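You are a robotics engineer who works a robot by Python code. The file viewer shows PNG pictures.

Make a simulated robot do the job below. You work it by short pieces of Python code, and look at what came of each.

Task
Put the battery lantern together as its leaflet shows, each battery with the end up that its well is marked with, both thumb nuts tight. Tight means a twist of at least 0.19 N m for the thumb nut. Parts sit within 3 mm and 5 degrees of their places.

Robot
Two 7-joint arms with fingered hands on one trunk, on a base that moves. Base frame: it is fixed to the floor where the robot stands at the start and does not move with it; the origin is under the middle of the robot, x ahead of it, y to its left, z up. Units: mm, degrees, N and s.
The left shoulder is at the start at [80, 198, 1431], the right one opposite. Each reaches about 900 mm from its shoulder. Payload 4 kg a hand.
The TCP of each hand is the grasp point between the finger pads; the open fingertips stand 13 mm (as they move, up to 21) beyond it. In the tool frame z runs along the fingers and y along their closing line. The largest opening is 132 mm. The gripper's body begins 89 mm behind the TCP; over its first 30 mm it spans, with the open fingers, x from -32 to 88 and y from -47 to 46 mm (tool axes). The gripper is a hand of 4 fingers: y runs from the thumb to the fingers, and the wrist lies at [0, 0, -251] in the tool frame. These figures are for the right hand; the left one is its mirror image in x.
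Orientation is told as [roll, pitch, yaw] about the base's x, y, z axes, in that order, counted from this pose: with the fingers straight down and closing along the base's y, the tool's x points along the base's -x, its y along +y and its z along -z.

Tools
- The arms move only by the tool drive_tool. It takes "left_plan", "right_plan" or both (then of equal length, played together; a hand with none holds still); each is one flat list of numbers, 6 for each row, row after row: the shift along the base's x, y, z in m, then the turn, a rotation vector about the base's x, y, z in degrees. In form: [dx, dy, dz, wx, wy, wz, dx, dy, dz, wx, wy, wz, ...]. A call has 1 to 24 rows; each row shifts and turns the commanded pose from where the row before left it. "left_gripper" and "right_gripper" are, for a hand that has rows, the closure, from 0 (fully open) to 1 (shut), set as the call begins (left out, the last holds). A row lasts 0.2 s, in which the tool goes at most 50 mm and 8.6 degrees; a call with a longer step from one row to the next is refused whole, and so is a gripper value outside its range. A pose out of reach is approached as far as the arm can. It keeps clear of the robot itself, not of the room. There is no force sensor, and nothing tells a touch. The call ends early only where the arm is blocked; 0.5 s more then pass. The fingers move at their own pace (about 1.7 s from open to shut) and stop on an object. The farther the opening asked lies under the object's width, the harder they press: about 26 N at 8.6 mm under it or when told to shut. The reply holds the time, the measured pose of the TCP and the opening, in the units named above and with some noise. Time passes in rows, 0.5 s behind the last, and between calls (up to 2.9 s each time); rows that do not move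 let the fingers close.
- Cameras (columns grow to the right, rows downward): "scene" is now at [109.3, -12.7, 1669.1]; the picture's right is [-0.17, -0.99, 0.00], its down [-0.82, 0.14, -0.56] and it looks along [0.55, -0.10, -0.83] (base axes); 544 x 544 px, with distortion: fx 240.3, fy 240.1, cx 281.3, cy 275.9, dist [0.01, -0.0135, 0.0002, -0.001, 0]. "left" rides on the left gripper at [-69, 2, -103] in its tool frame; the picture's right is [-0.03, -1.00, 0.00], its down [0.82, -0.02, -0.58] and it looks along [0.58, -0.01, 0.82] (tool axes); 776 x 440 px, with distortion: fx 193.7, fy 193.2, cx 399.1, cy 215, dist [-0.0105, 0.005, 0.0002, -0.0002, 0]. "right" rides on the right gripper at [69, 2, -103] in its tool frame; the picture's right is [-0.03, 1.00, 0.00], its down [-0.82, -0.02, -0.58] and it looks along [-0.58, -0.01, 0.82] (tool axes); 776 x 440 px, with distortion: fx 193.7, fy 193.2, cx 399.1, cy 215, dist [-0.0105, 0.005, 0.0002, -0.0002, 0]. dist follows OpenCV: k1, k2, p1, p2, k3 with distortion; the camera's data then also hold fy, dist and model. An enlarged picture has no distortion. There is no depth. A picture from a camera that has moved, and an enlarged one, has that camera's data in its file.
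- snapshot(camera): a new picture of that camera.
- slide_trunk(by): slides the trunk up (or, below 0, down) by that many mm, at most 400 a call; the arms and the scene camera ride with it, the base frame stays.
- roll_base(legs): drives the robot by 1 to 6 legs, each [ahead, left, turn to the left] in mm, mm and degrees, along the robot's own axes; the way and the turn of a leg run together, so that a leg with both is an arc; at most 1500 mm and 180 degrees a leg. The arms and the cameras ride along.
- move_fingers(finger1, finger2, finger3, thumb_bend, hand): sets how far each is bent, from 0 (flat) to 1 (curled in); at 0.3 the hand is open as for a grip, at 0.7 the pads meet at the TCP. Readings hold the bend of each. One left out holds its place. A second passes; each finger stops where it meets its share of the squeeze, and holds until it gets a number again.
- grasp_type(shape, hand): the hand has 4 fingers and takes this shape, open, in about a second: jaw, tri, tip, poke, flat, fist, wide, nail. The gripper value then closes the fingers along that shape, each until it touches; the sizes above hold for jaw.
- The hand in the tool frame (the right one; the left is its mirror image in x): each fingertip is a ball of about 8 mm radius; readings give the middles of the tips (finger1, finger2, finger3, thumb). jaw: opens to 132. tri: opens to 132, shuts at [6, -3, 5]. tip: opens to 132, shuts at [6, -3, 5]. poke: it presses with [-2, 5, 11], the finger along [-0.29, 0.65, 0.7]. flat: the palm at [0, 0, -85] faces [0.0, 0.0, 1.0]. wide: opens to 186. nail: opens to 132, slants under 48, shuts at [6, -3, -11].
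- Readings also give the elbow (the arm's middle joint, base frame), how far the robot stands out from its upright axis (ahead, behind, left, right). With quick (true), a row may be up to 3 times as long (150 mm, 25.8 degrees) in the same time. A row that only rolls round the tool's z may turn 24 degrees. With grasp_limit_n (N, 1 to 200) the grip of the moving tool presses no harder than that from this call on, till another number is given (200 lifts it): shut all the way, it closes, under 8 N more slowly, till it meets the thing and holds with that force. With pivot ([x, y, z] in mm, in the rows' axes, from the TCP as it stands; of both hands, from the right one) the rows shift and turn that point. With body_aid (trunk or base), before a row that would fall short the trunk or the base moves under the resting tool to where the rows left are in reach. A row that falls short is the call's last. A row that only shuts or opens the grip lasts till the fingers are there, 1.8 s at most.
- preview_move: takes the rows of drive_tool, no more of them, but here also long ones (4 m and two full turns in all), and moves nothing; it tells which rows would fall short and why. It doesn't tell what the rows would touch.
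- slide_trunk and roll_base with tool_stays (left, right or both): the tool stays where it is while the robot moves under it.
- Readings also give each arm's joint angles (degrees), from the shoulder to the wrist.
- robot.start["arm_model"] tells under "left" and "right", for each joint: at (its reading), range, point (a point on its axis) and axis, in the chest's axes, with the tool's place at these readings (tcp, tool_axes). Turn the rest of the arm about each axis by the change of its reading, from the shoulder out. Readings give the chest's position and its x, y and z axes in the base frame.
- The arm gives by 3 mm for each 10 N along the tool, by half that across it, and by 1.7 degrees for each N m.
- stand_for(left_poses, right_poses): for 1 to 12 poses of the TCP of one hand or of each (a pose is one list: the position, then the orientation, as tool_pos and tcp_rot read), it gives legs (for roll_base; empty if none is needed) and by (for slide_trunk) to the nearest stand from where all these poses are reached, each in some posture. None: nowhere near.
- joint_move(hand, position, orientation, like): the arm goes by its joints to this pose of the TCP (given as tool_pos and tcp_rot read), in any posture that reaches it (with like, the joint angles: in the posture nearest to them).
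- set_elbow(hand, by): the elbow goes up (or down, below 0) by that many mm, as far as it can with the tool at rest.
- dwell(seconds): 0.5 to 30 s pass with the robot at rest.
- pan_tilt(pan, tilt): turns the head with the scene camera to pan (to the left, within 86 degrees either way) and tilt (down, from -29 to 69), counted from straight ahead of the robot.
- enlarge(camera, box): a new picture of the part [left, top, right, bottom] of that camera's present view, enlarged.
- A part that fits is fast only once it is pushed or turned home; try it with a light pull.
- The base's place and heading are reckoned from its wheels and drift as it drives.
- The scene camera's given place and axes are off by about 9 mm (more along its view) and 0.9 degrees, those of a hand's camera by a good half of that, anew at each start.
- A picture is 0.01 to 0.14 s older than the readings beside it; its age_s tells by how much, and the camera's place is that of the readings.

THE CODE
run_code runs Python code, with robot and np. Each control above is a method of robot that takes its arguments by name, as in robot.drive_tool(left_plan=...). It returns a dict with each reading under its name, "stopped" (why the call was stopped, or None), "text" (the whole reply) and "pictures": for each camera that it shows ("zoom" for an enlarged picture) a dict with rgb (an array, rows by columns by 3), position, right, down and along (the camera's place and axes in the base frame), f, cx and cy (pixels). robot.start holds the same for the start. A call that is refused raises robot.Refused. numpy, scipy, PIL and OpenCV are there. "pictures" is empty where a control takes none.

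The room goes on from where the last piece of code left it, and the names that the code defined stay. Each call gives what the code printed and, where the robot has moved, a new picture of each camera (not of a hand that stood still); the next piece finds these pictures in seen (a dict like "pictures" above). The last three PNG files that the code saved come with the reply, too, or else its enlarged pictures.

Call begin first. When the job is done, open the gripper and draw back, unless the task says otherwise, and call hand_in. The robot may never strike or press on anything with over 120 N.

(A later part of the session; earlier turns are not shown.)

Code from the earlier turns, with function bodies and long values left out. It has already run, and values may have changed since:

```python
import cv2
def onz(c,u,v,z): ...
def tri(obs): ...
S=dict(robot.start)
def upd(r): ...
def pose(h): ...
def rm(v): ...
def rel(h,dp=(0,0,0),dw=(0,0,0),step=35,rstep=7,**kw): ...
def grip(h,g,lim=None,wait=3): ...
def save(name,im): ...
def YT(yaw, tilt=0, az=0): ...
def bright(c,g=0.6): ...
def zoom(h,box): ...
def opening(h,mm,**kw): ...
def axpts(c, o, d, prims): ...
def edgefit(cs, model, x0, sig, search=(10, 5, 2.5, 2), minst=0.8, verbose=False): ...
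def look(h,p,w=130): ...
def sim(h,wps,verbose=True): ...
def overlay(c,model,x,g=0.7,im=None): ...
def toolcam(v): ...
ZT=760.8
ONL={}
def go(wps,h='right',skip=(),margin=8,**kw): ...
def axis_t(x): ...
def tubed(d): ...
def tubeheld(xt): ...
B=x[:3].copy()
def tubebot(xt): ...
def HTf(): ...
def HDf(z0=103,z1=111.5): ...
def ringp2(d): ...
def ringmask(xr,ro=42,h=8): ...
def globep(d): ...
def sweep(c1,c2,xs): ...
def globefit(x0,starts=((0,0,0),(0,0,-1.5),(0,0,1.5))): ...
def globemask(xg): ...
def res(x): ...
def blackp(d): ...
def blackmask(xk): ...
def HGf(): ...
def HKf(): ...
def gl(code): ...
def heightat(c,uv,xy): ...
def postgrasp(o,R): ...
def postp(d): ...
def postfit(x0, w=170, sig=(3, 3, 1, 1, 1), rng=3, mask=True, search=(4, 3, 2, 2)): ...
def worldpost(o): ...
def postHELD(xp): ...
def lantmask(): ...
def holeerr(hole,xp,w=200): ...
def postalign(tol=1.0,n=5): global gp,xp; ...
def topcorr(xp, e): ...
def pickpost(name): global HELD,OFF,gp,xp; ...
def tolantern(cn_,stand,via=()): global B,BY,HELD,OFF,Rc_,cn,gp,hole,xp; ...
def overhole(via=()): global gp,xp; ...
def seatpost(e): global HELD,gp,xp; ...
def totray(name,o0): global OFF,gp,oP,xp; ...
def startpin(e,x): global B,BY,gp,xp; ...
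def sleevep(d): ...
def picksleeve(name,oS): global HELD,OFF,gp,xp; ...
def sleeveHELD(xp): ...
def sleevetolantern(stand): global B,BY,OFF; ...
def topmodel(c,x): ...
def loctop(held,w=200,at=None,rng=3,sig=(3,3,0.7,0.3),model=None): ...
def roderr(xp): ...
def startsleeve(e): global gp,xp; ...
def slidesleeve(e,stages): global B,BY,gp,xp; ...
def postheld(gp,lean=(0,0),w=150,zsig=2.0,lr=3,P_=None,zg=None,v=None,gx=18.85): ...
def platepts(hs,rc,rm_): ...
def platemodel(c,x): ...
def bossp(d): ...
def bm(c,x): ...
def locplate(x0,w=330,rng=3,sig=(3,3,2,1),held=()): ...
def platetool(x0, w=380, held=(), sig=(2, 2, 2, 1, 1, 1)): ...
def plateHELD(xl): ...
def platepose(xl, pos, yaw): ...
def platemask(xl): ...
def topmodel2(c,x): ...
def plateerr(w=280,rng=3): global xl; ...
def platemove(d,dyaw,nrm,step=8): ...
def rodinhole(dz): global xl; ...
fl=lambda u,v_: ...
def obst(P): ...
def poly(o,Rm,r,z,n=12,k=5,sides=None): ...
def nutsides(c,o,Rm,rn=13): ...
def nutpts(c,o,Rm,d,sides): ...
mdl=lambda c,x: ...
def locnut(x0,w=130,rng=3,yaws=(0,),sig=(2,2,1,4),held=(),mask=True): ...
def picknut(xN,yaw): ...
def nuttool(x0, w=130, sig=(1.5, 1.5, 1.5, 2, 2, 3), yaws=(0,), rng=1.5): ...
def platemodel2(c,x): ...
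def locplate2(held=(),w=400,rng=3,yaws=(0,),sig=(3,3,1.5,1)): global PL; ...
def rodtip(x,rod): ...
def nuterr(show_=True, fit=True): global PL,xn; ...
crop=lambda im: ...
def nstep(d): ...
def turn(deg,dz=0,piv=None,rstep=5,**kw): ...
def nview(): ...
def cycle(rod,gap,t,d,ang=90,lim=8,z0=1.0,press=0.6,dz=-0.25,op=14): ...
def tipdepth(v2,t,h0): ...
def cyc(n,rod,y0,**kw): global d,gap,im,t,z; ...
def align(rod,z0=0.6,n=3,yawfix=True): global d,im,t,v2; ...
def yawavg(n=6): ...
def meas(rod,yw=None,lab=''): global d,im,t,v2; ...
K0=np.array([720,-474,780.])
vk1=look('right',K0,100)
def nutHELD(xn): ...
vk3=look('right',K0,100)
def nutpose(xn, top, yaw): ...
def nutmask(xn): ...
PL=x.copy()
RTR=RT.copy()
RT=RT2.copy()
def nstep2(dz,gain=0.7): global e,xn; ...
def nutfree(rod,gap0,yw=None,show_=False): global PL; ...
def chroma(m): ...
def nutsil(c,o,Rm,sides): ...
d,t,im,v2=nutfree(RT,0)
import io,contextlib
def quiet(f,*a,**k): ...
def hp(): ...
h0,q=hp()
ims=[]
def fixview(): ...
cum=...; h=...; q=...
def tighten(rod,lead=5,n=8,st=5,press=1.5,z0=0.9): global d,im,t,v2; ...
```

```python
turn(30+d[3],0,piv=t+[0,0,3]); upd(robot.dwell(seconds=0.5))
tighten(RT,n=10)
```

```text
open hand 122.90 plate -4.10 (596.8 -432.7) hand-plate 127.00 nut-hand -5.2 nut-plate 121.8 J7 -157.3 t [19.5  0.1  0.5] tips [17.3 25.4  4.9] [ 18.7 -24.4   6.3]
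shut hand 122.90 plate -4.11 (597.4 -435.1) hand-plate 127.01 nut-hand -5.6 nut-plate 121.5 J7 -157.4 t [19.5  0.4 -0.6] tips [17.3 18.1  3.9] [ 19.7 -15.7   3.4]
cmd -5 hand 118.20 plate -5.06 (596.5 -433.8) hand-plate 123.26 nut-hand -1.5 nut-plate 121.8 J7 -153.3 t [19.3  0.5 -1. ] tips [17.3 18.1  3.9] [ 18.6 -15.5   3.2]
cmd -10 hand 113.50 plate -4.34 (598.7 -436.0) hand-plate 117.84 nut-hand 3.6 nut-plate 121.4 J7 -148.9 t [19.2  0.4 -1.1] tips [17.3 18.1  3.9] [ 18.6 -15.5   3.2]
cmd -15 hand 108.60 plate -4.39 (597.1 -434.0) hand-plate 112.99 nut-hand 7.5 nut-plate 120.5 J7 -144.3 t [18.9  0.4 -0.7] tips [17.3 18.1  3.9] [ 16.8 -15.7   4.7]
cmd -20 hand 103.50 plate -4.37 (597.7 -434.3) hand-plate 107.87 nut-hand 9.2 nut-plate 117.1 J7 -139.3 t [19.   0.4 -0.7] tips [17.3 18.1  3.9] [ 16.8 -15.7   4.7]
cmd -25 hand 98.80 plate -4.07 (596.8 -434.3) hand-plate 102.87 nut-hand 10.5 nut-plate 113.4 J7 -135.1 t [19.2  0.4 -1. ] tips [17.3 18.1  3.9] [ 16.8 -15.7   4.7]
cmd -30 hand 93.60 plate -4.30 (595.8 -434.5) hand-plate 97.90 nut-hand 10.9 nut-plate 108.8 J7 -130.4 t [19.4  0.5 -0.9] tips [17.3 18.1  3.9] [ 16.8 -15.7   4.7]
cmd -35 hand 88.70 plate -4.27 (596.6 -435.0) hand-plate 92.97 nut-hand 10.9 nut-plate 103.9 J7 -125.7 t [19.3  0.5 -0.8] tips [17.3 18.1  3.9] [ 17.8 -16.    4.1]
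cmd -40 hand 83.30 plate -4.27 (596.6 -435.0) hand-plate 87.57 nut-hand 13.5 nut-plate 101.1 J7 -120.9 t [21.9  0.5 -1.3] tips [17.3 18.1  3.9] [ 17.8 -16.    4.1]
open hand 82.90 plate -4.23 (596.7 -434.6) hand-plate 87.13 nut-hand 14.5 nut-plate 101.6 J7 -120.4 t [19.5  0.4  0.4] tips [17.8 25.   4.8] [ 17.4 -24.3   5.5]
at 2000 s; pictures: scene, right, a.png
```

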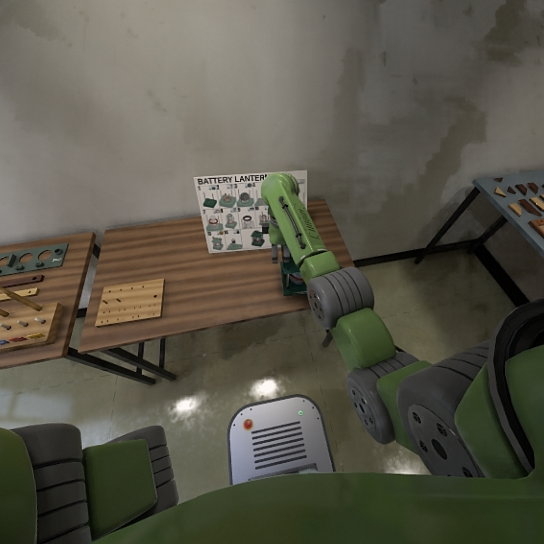

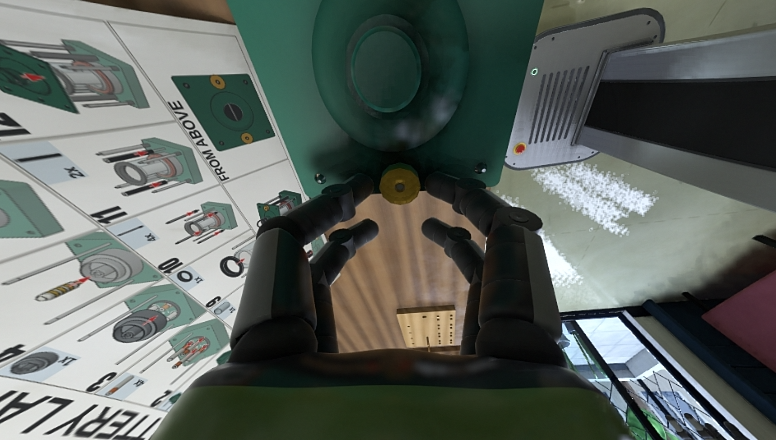

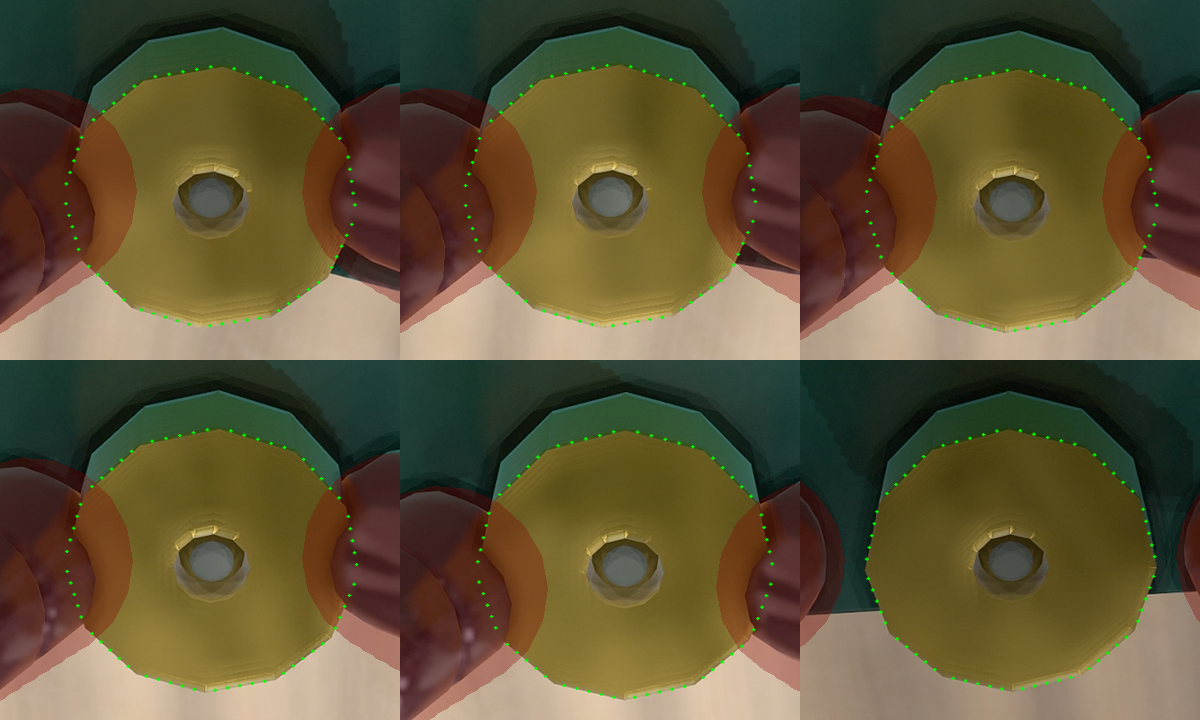

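```python
turn(d[3],0,piv=t+[0,0,3]); upd(robot.dwell(seconds=0.5))
tighten(RT,n=8,z0=1.3,press=2.0)
```

```text
open hand 101.90 plate -4.21 (597.1 -435.2) hand-plate 106.11 nut-hand -4.6 nut-plate 101.5 J7 -138.0 t [18.3  0.2  1.5] tips [17.8 25.   4.8] [ 17.4 -24.3   5.5]
shut hand 101.90 plate -4.18 (597.8 -434.8) hand-plate 106.08 nut-hand -4.6 nut-plate 101.5 J7 -138.2 t [18.5  0.4 -0.4] tips [17.9 17.7  4.5] [ 18.1 -15.7   4. ]
cmd -5 hand 96.70 plate -4.73 (596.9 -434.4) hand-plate 101.43 nut-hand 0.1 nut-plate 101.5 J7 -133.2 t [18.3  0.6 -0.3] tips [17.9 17.7  4.5] [ 18.1 -15.7   4. ]
cmd -10 hand 92.10 plate -4.19 (596.9 -433.1) hand-plate 96.29 nut-hand 4.7 nut-plate 101.0 J7 -129.0 t [18.2  0.7 -0.5] tips [17.9 17.7  4.5] [ 16.8 -15.3   4.6]
cmd -15 hand 87.60 plate -4.35 (597.7 -435.8) hand-plate 91.95 nut-hand 9.0 nut-plate 100.9 J7 -124.8 t [18.1  0.7 -0.5] tips [17.9 17.7  4.5] [ 16.8 -15.3   4.6]
cmd -20 hand 82.40 plate -4.37 (597.2 -433.6) hand-plate 86.77 nut-hand 12.9 nut-plate 99.6 J7 -120.2 t [18.7  0.7 -0.6] tips [17.9 17.7  4.5] [ 16.8 -15.3   4.6]
cmd -25 hand 76.90 plate -4.91 (596.6 -435.2) hand-plate 81.81 nut-hand 17.3 nut-plate 99.1 J7 -115.2 t [15.9  0.7 -1.1] tips [17.9 17.7  4.5] [ 18.8 -16.3   3.5]
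open hand 76.80 plate -5.22 (596.6 -433.6) hand-plate 82.02 nut-hand 17.4 nut-plate 99.4 J7 -114.9 t [17.8  0.4  0.1] tips [18.6 24.7  5.1] [ 19.7 -25.5   4.7]
at 2014 s; pictures: scene, right, a.png
```

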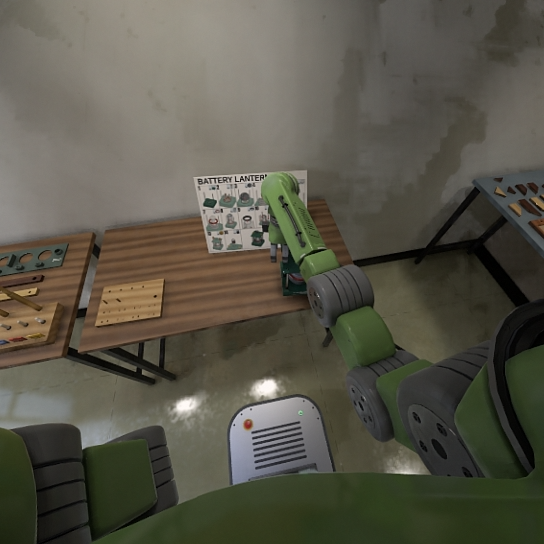

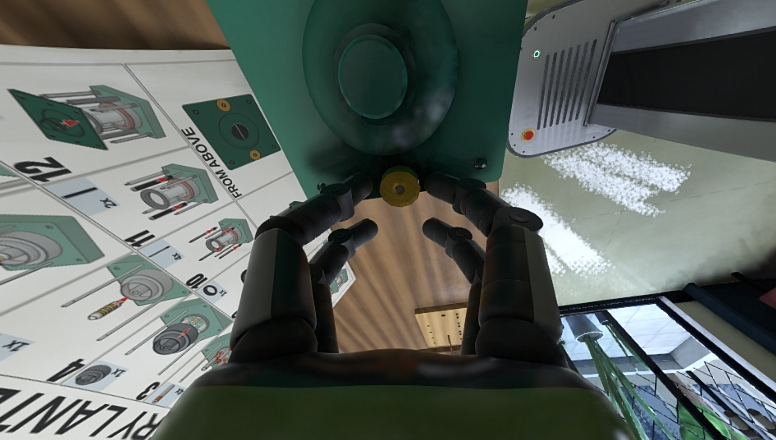

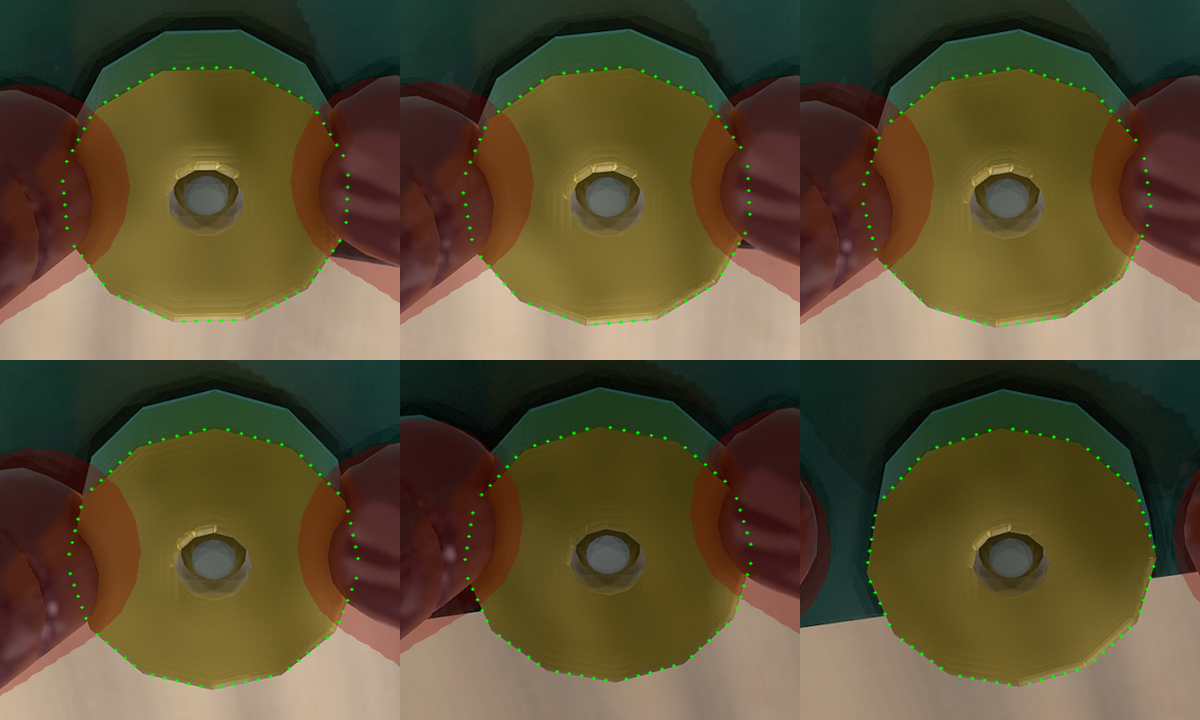

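```python
RTL=RT.copy(); B[:2]=PL[:2]; B[2]=PL[2]-128.8; BY=float(PL[3]); ONL['nut+1']=(-0.9,58.16,13.3,144.2)
rel('right',[0,0,60],step=15)
N1=PL[:3]+rm([0,0,PL[3]])@np.array([RTR[0],RTR[1],0])
Rn=YT(-62)
wps=[(np.array([600,-430,1005.]),YT(10)),(N1+[0,0,75]-Rn@[19,0,0],Rn),(N1+[0,0,36]-Rn@[19,0,0],Rn)]
print(sim('right',wps,False))
go(wps,fix=1,margin=5)
RT=RTR.copy()
x,q,v,im=locplate2(nutmask(np.array([19,0,0.])),rng=4); PL=x.copy()
d,t,im,v2=nutfree(RT,0); save('a',im)
```

```text
{'dmin': 516, 'dmax': 529, 'J2min': 13, 'J6min': 118, 'J7': (-101, 9), 'err': np.float64(0.0)}
clear [(10.1, 'nut-1'), (18.7, 'rod-1'), (21.5, 'dome'), (22.3, 'plate')]
right pos [601.4, -507.4, 960.9] rot [0.1, 0.1, -61.8] open 34.8 q [6.8, 11.5, 76.3, 10.5, 42.0, -121.6, 7.9] t 2023.0 stopped None
plate [ 595.59 -433.25  925.19   -5.05] q 0.59 | nut d [-0.59  0.11  1.07 16.37] q 0.77 top in tool [20.09 -2.18 19.47] tcp over plate 35.7
at 2023 s; pictures: scene, right, a.png
```

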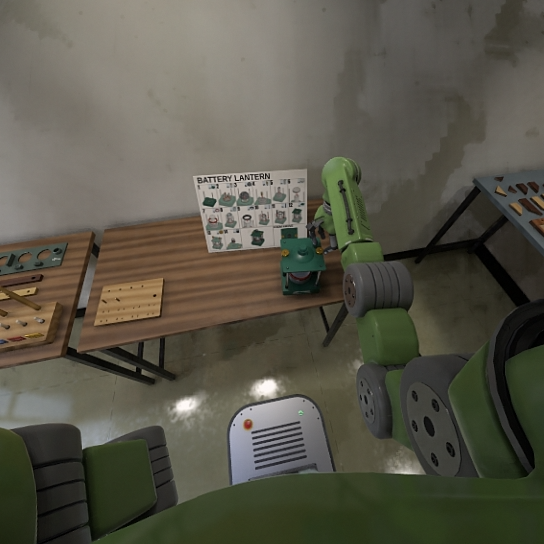

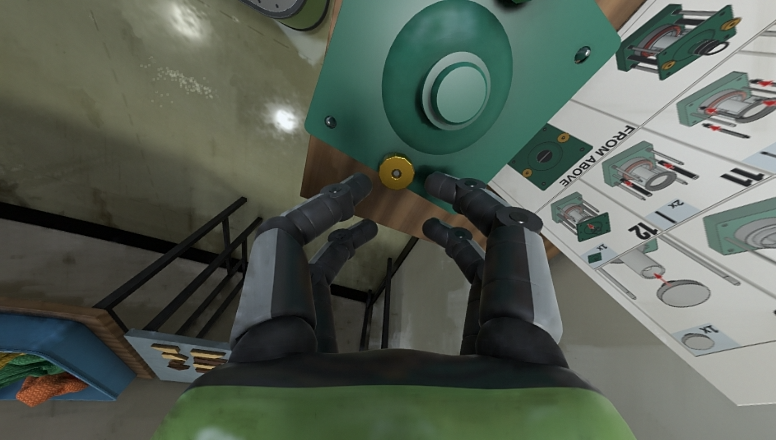

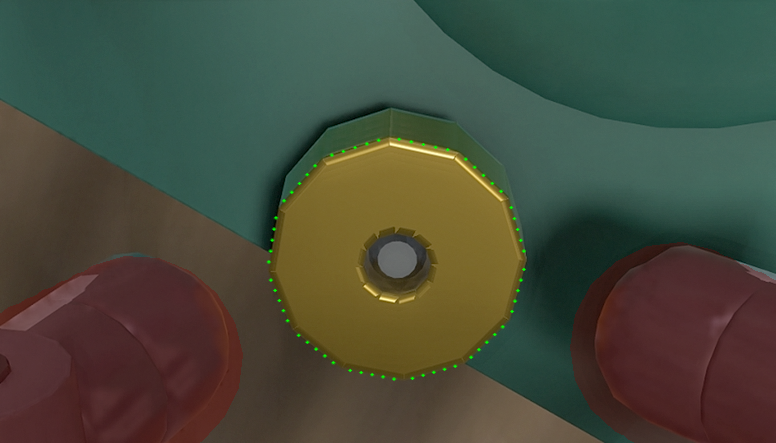

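```python
def chroma(m):
    a=cv2.GaussianBlur(np.nan_to_num(m.get('raw',m['rgb'])).astype(np.float32),(0,0),0.8); s=a.sum(2)+12
    y=np.clip(np.minimum(((a[...,0]-a[...,2])/s-0.11)/0.16,((a[...,1]-a[...,2])/s-0.11)/0.11),0,1)*255
    o=np.repeat(y[...,None],3,2); o[np.isnan(m['rgb'])]=np.nan
    c=dict(m); c['rgb']=o; return c
d,t,im,v2=nutfree(RT,0)
dy=d[3]-30 if d[3]>0 else d[3]
p,R=pose('right'); rel('right',R@(t-[18.9,0.3,t[2]]),[0,0,dy],pivot=[float(a) for a in R@np.array([19,0.3,3.])]); 
rel('right',[0,0,-(t[2]-2.5)],step=5); upd(robot.dwell(seconds=0.5))
tighten(RT,n=10,z0=1.0,press=1.5)
```

```text
plate [ 595.58 -433.25  925.19   -5.04] q 0.58 | nut d [-0.57  0.1   0.93 16.43] q 0.80 top in tool [20.06 -2.17 19.61] tcp over plate 35.7
open hand -70.50 plate -5.03 (596.3 -432.5) hand-plate -65.47 nut-hand -4.7 nut-plate -70.1 J7 14.6 t [19.1  0.5  1.3] tips [18.1 23.4  5.4] [ 19.7 -25.5   4.7]
shut hand -70.60 plate -5.08 (595.0 -432.7) hand-plate -65.52 nut-hand -5.0 nut-plate -70.5 J7 14.6 t [19.4  0.6  0.2] tips [18.  17.6  3.8] [ 18.8 -15.9   3.4]
cmd -5 hand -75.20 plate -5.22 (596.2 -431.8) hand-plate -69.98 nut-hand -0.9 nut-plate -70.9 J7 18.9 t [19.3  0.9 -0.2] tips [18.  17.6  3.8] [ 18.1 -16.4   4.7]
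cmd -10 hand -80.00 plate -5.78 (597.5 -432.2) hand-plate -74.22 nut-hand 3.4 nut-plate -70.8 J7 23.2 t [19.3  0.7 -0.2] tips [18.  17.6  3.8] [ 18.1 -16.4   4.7]
cmd -15 hand -84.70 plate -5.34 (595.3 -432.1) hand-plate -79.36 nut-hand 7.5 nut-plate -71.8 J7 27.7 t [19.2  0.9 -0.1] tips [18.  17.6  3.8] [ 18.1 -16.4   4.7]
cmd -20 hand -89.80 plate -5.71 (596.4 -431.8) hand-plate -84.09 nut-hand 8.4 nut-plate -75.7 J7 32.4 t [19.4  0.7 -0.3] tips [18.  17.6  3.8] [ 18.1 -16.4   4.7]
cmd -25 hand -94.70 plate -5.15 (595.5 -432.3) hand-plate -89.55 nut-hand 9.5 nut-plate -80.1 J7 37.3 t [19.2  0.9 -0.3] tips [18.  17.6  3.8] [ 17.6 -16.    4. ]
cmd -30 hand -99.70 plate -5.30 (596.2 -430.8) hand-plate -94.40 nut-hand 10.2 nut-plate -84.2 J7 42.1 t [19.2  0.7 -0.3] tips [18.  17.6  3.8] [ 17.6 -16.    4. ]
cmd -35 hand -104.70 plate -5.16 (594.4 -431.8) hand-plate -99.54 nut-hand 10.2 nut-plate -89.3 J7 47.1 t [19.2  0.8 -0.4] tips [18.  17.6  3.8] [ 18.1 -15.8   4.2]
cmd -40 hand -109.70 plate -5.30 (595.8 -431.5) hand-plate -104.40 nut-hand 10.4 nut-plate -94.0 J7 51.9 t [19.2  0.9 -0.3] tips [18.  17.6  3.8] [ 18.1 -15.8   4.2]
cmd -45 hand -114.80 plate -5.32 (595.8 -432.0) hand-plate -109.48 nut-hand 11.1 nut-plate -98.4 J7 56.8 t [19.4  0.9 -0.3] tips [18.  17.6  3.8] [ 18.1 -15.8   4.2]
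cmd -50 hand -119.70 plate -5.19 (597.7 -431.7) hand-plate -114.51 nut-hand 11.4 nut-plate -103.1 J7 61.6 t [19.4  0.8 -0.3] tips [18.  17.6  3.8] [ 18.1 -15.8   4.2]
open hand -120.40 plate -5.41 (596.9 -432.9) hand-plate -114.99 nut-hand 12.1 nut-plate -102.9 J7 62.3 t [20.2  1.1  0.8] tips [18.1 24.5  5. ] [ 18.7 -24.8   5.3]
at 2043 s; pictures: scene, right, a.png
```

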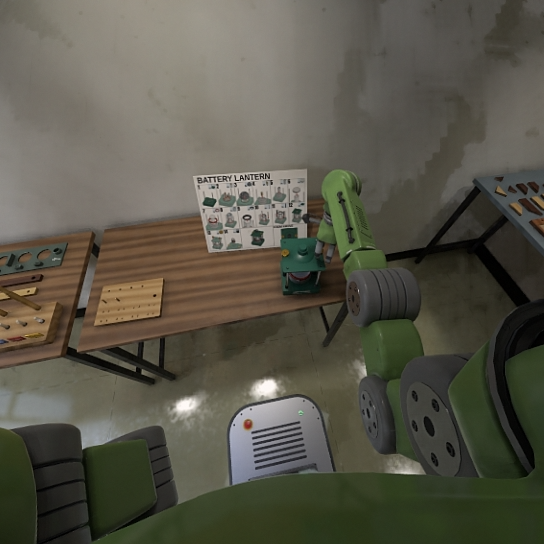

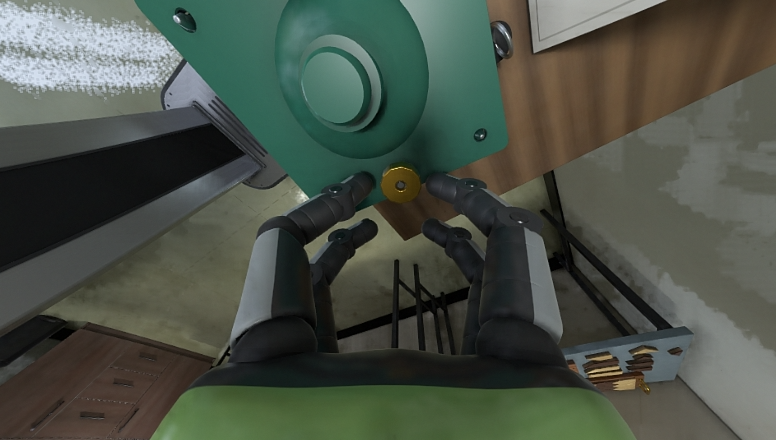

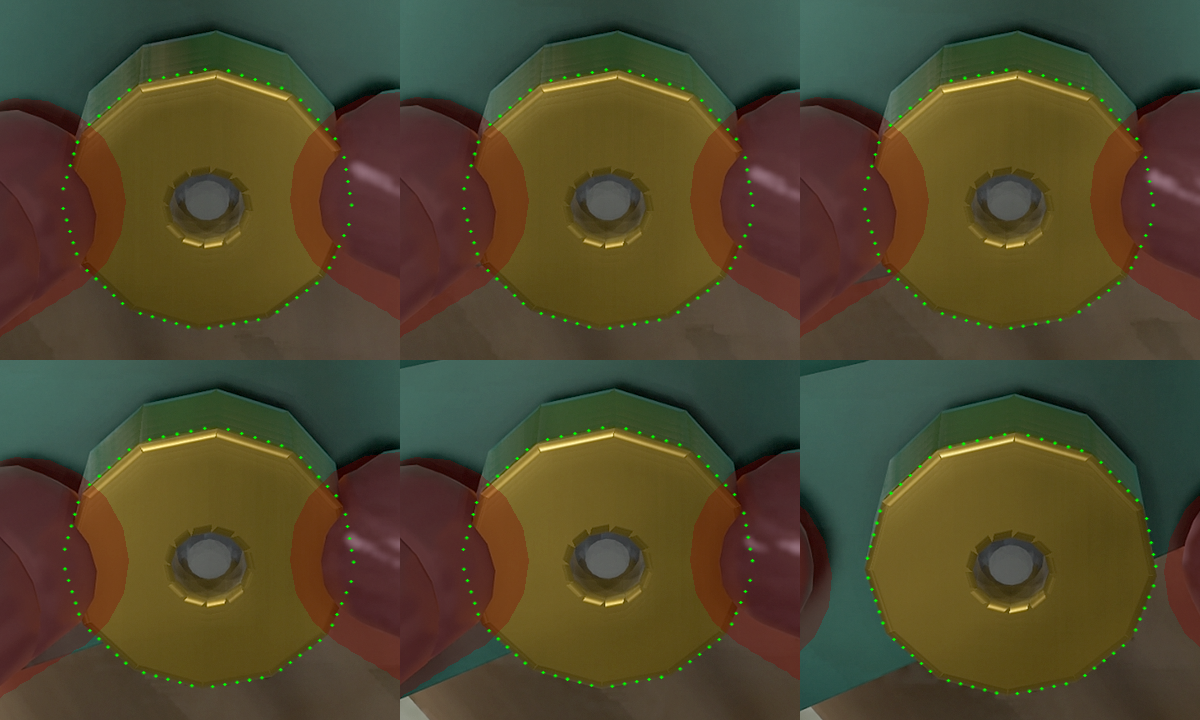

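```python
turn(30+d[3],0,piv=t+[0,0,3]); upd(robot.dwell(seconds=0.5))
tighten(RT,n=8,z0=1.0,press=1.5)
```

```text
open hand -72.80 plate -5.40 (595.4 -432.3) hand-plate -67.40 nut-hand -5.1 nut-plate -72.5 J7 16.3 t [18.9  0.3  0.7] tips [18.1 24.5  5. ] [ 18.7 -24.8   5.3]
shut hand -72.80 plate -5.35 (595.3 -431.9) hand-plate -67.45 nut-hand -5.5 nut-plate -72.9 J7 16.2 t [19.6  0.5 -0.3] tips [18.4 18.4  4.3] [ 18.4 -16.    4.2]
cmd -5 hand -77.30 plate -6.12 (595.7 -432.8) hand-plate -71.18 nut-hand -1.7 nut-plate -72.9 J7 20.2 t [19.4  0.6 -0.6] tips [18.4 18.4  4.3] [ 17.8 -16.6   3.9]
cmd -10 hand -82.00 plate -5.92 (596.2 -432.6) hand-plate -76.08 nut-hand 3.0 nut-plate -73.1 J7 24.7 t [19.4  0.6 -0.6] tips [18.4 18.4  4.3] [ 17.8 -16.6   3.9]
cmd -15 hand -86.90 plate -5.85 (595.9 -431.9) hand-plate -81.05 nut-hand 8.1 nut-plate -72.9 J7 29.1 t [19.3  0.7 -0.7] tips [18.4 18.4  4.3] [ 17.1 -16.5   3.8]
cmd -20 hand -91.70 plate -5.44 (595.7 -431.4) hand-plate -86.26 nut-hand 12.3 nut-plate -74.0 J7 34.0 t [19.1  0.7 -0.7] tips [18.4 18.4  4.3] [ 17.1 -16.5   3.8]
cmd -25 hand -96.80 plate -5.45 (597.0 -433.2) hand-plate -91.35 nut-hand 11.0 nut-plate -80.4 J7 39.0 t [19.4  0.7 -0.8] tips [18.4 18.4  4.3] [ 17.1 -16.5   3.8]
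cmd -30 hand -102.20 plate -5.48 (595.8 -432.6) hand-plate -96.72 nut-hand 16.4 nut-plate -80.3 J7 44.0 t [22.9  0.7 -0.9] tips [18.4 18.4  4.3] [ 17.9 -16.2   4.3]
open hand -102.30 plate -5.43 (595.4 -432.6) hand-plate -96.87 nut-hand 17.2 nut-plate -79.6 J7 44.3 t [19.3  0.6  0.1] tips [17.9 24.   4.2] [ 19.1 -24.    4.9]
at 2058 s; pictures: scene, right, a.png
```

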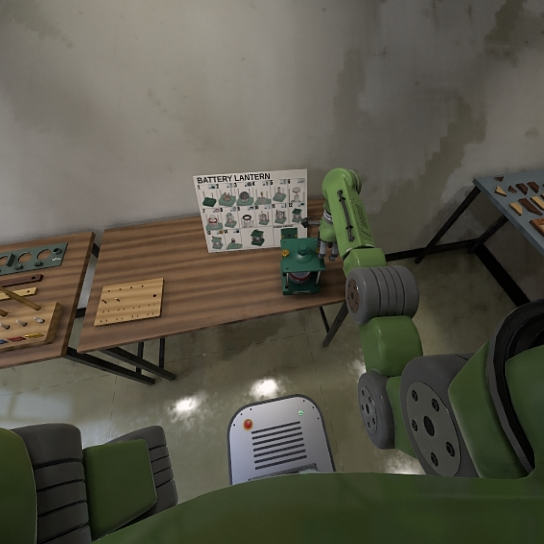

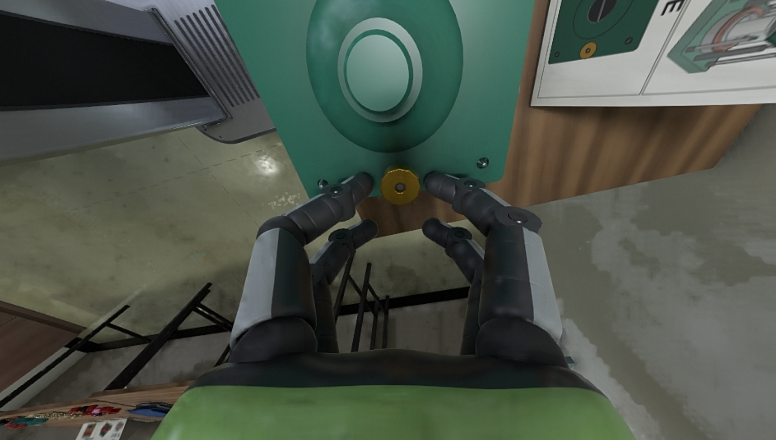

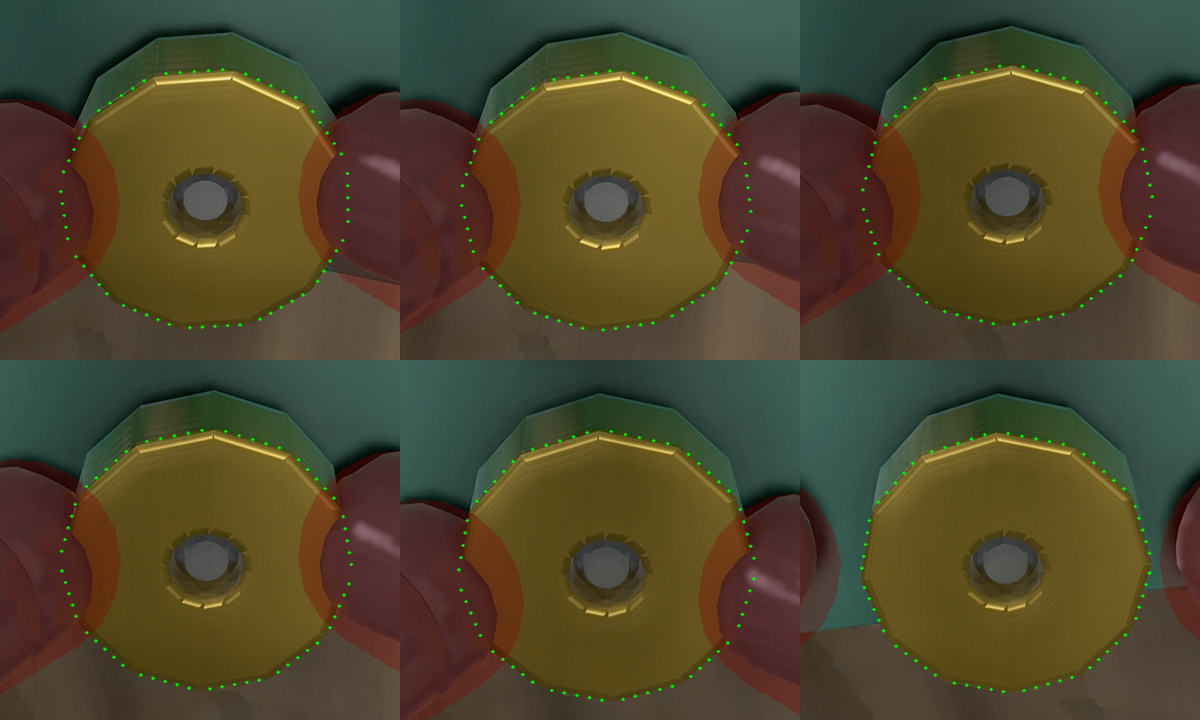

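```python
B[:2]=PL[:2]; B[2]=PL[2]-128.8; BY=float(PL[3])
rel('right',[0,0,70],step=15)
go([(np.array([640,-470,1020.]),YT(-20)),(np.array([680,-330,1000.]),YT(0,10,0))])
v=robot.snapshot(camera='right')['pictures']['right']; save('a',cv2.resize(v['rgb'][::-1,::-1],None,fx=2,fy=2))
print(S['right_elbow'])
```

```text
clear [(41.1, 'spigot'), (48.2, 'boss'), (55.7, 'post11'), (59.3, 'nut-1')]
right pos [681.0, -328.7, 998.7] rot [0.3, -10.2, -0.2] open 32.9 q [-11.9, 28.7, 53.3, 21.9, 36.3, -115.1, -39.1] t 2065.2 stopped None
[337.0, -399.5, 1207.9]
at 2065 s; pictures: scene, right, a.png
```

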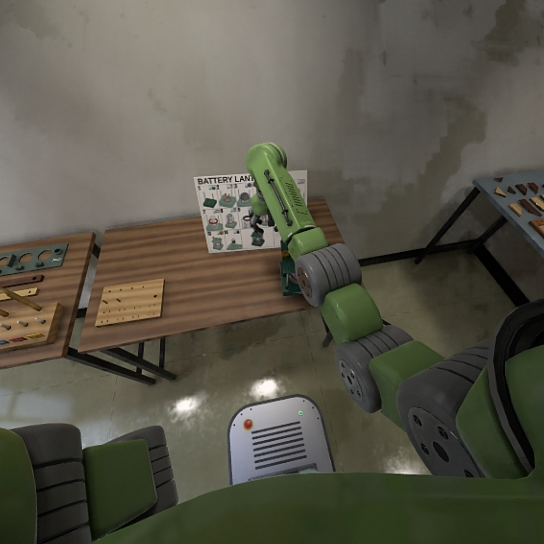

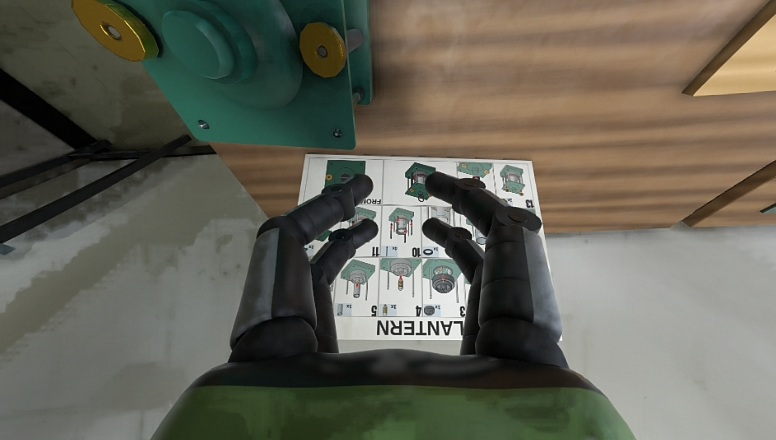

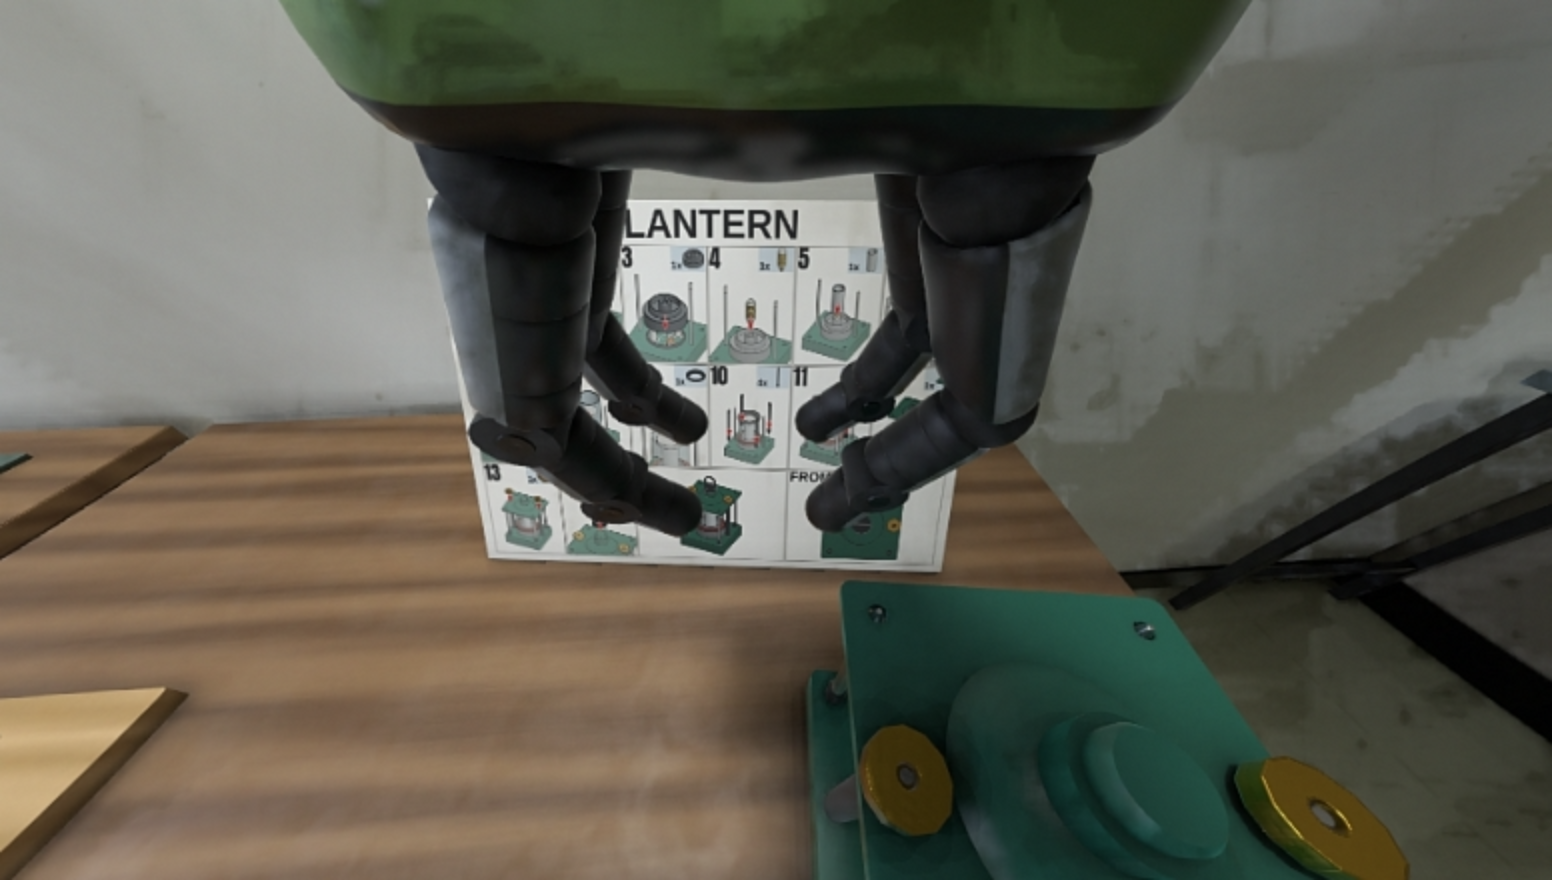

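```python
opening('right',125,wait=0)
go([(np.array([690,-240,940.]),YT(0,18,0))])
v=look('right',np.array([800,-195,800.]),110); save('a',bright(v,0.9)[::-1,::-1])
v=look('right',np.array([792,-300,805.]),130); save('b',bright(v,0.9)[::-1,::-1])
v=robot.snapshot(camera='right')['pictures']['right']; save('c',cv2.resize(v['rgb'][::-1,::-1],None,fx=2,fy=2))
```

```text
open 125.9 tips [[17.8, 70.7, 7.2], [-17.4, 71.4, 4.6], [-18.0, -71.4, 6.1], [17.7, -71.4, 5.4]] [0.32, 0.32, 0.32, 0.32]
clear [(27.6, 'plate'), (29.9, 'post11'), (52.5, 'nut+1'), (61.6, 'dome')]
right pos [688.6, -242.1, 940.1] rot [-0.2, -17.9, 0.1] open 126.1 q [-21.3, 29.0, 43.0, 24.9, 22.2, -96.1, -38.6] t 2068.6 stopped None
at 2069 s; pictures: scene, right, a.png, b.png, c.png
```

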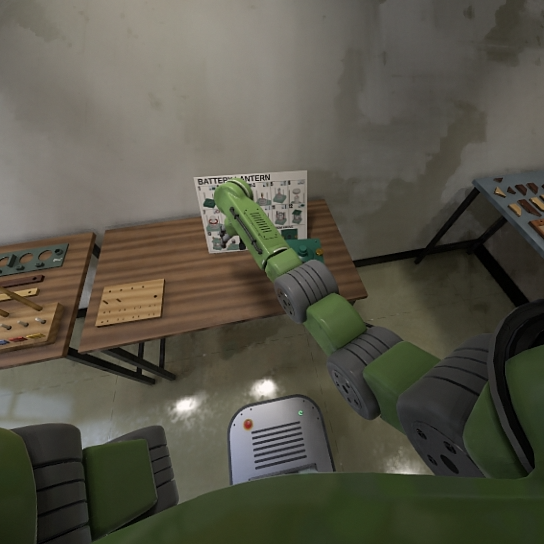

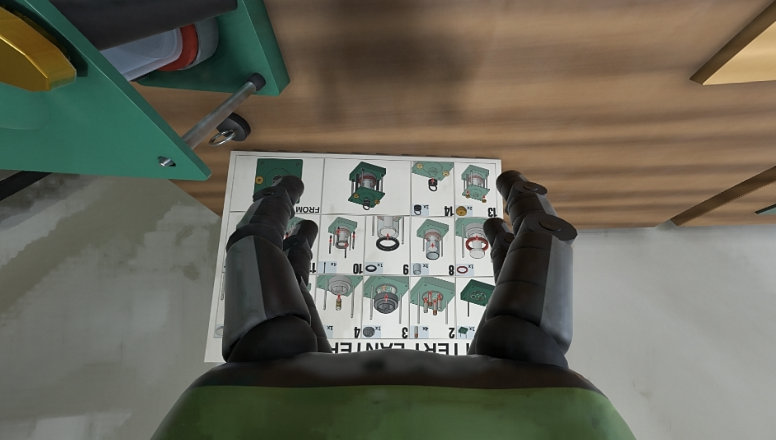

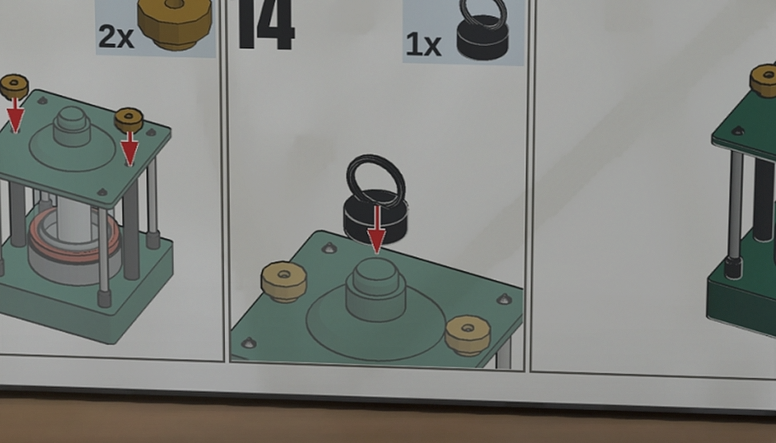

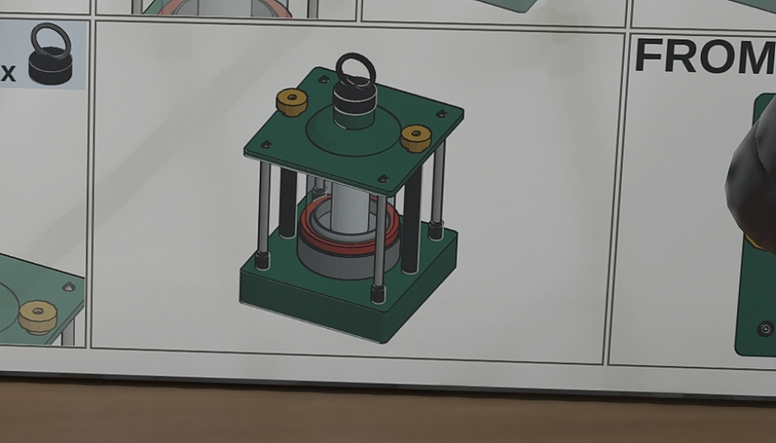

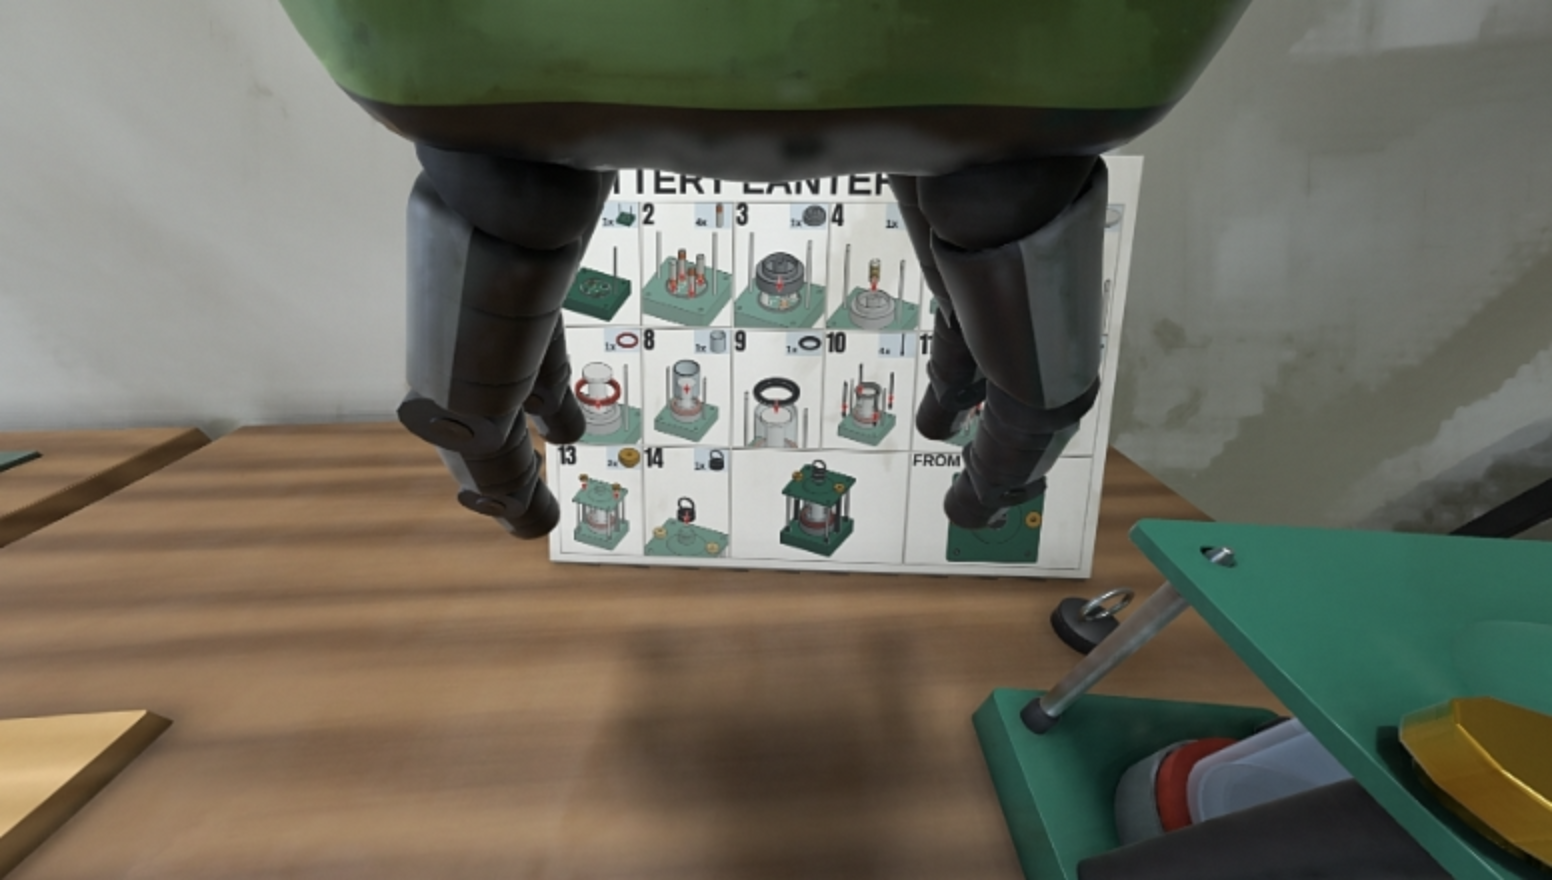

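```python
vk4=look('right',K0,110)
save('a',np.vstack([np.hstack([bright(vk1,0.6),bright(vk3,0.6)]),np.hstack([bright(vk4,0.6),bright(vk4,0.6)*0])]))
```

```text
at 2069 s; pictures: a.png
```

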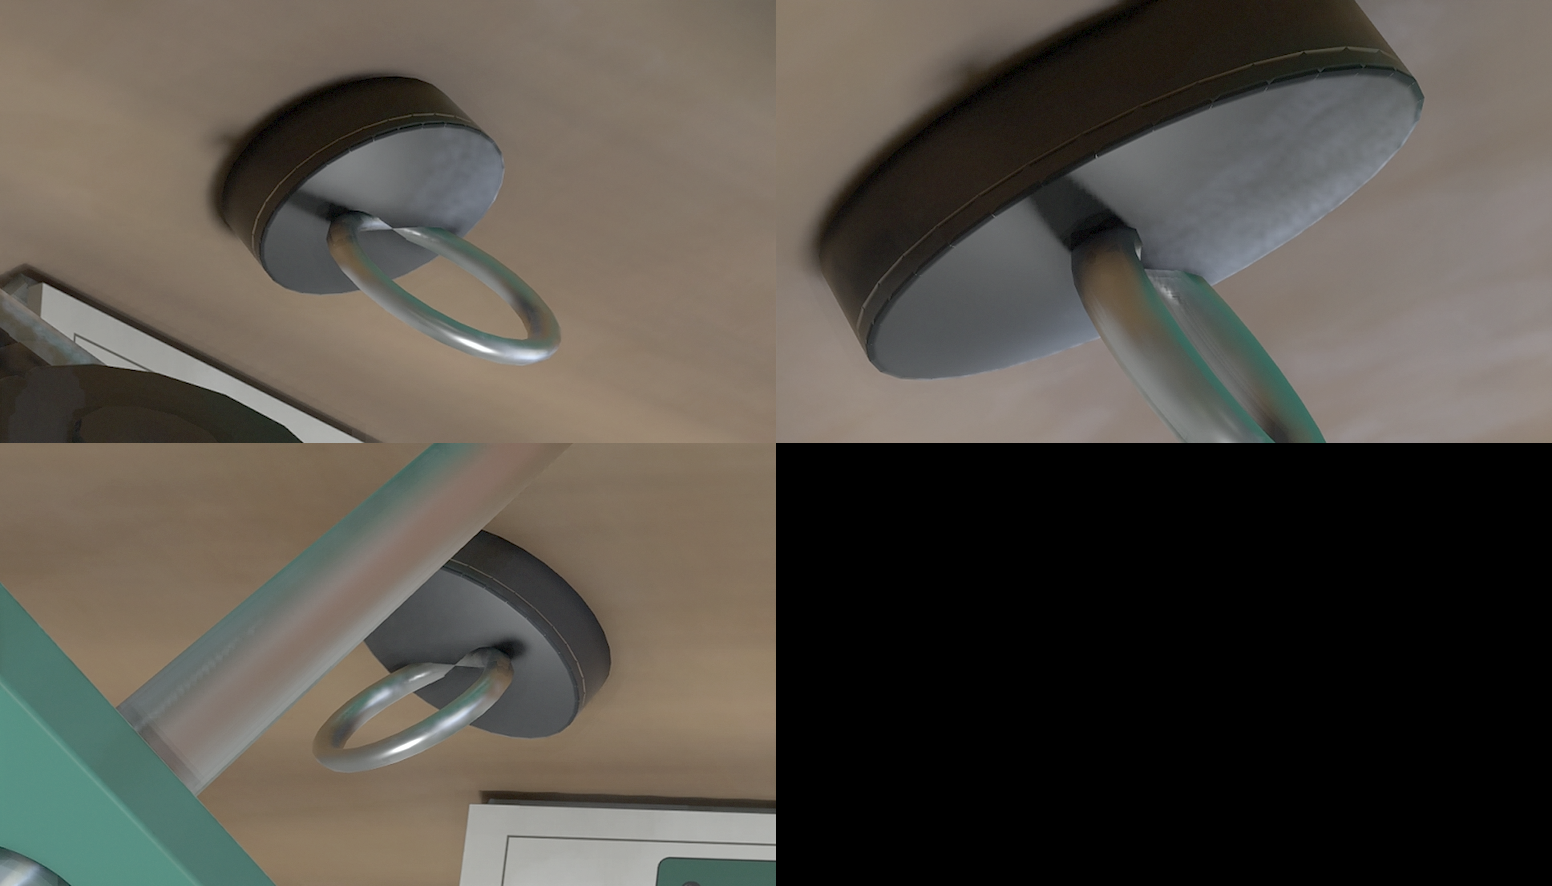

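```python
c1,c3,c4=toolcam(vk1),toolcam(vk3),toolcam(vk4)
print(tri([(c1,392,228),(c4,455,222)]))
def ringsil(c,o,u,up,Rr,rr,a=(-55,235),n=36,sides=(1,-1)):
    th=np.radians(np.linspace(a[0],a[1],n))[:,None]; ctr=o+up*(Rr-rr)
    C=ctr+Rr*(np.cos(th)*u+np.sin(th)*up); T=-np.sin(th)*u+np.cos(th)*up
    vw=C-np.array(c['position']); nn=np.cross(T,vw); nn/=np.linalg.norm(nn,axis=1)[:,None]
    return np.vstack([C+s*rr*nn for s in sides]),np.vstack([T for s in sides])
def knobpts(c,o,Rm,kd,bottom=True):
    rb,hb,Rr,rr=kd
    pr=[('c',-0.5,rb,100,260,30),('c',0,rb-0.5,-80,80,26),('s',-hb+1,-1.5,rb,5)]+([('c',-hb,rb,-75,75,24)] if bottom else [])
    L=[axpts(c,o,Rm[:,2],pr),ringsil(c,o,Rm[:,0],Rm[:,2],Rr,rr)]
    return np.vstack([l[0] for l in L]),np.vstack([l[1] for l in L])
o0=onz(c1,392,228,ZT+15); print(o0)
mdl=lambda c,x: knobpts(c,x[:3],rm([0,0,x[3]]),x[4:8])
best=[]
for yw in range(0,180,10):
    for Rr in (12,14,16):
        x,q=edgefit([c1],mdl,np.r_[o0,yw,18,14,Rr,2.2],(1,1,0,8,1.5,2,1.5,0.4),search=(14,8,4,2)); best.append((q,x))
best.sort(key=lambda t:-t[0]); [print(round(q,2),x) for q,x in best[:4]]
x=best[0][1]
x,q=edgefit([c1,c3],mdl,x,(3,3,3,4,1.5,2,1.5,0.4),search=(20,14,8,4,2)); print(x,q); xk=x.copy()
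save('a',np.vstack([overlay(c1,mdl,x),overlay(c3,mdl,x)]))
```

```text
(array([ 716.89, -470.12,  777.73]), [np.float64(0.14909853713998322), np.float64(0.14909853714019167)])
[ 717.34 -467.84  775.8 ]
0.69 [ 716.17 -472.3   775.8   100.37   17.94   12.22   16.51    1.24]
0.69 [ 716.16 -472.32  775.8    84.93   17.94   12.23   15.14    2.52]
0.69 [ 716.21 -472.33  775.8   115.26   17.93   12.22   12.72    0.67]
0.67 [ 716.19 -472.33  775.8    23.89   17.93   12.22   13.09    2.07]
[ 716.86 -469.73  773.38   99.71   18.04   15.98   17.6     1.83] 0.4506172839506173
at 2069 s; pictures: a.png
```

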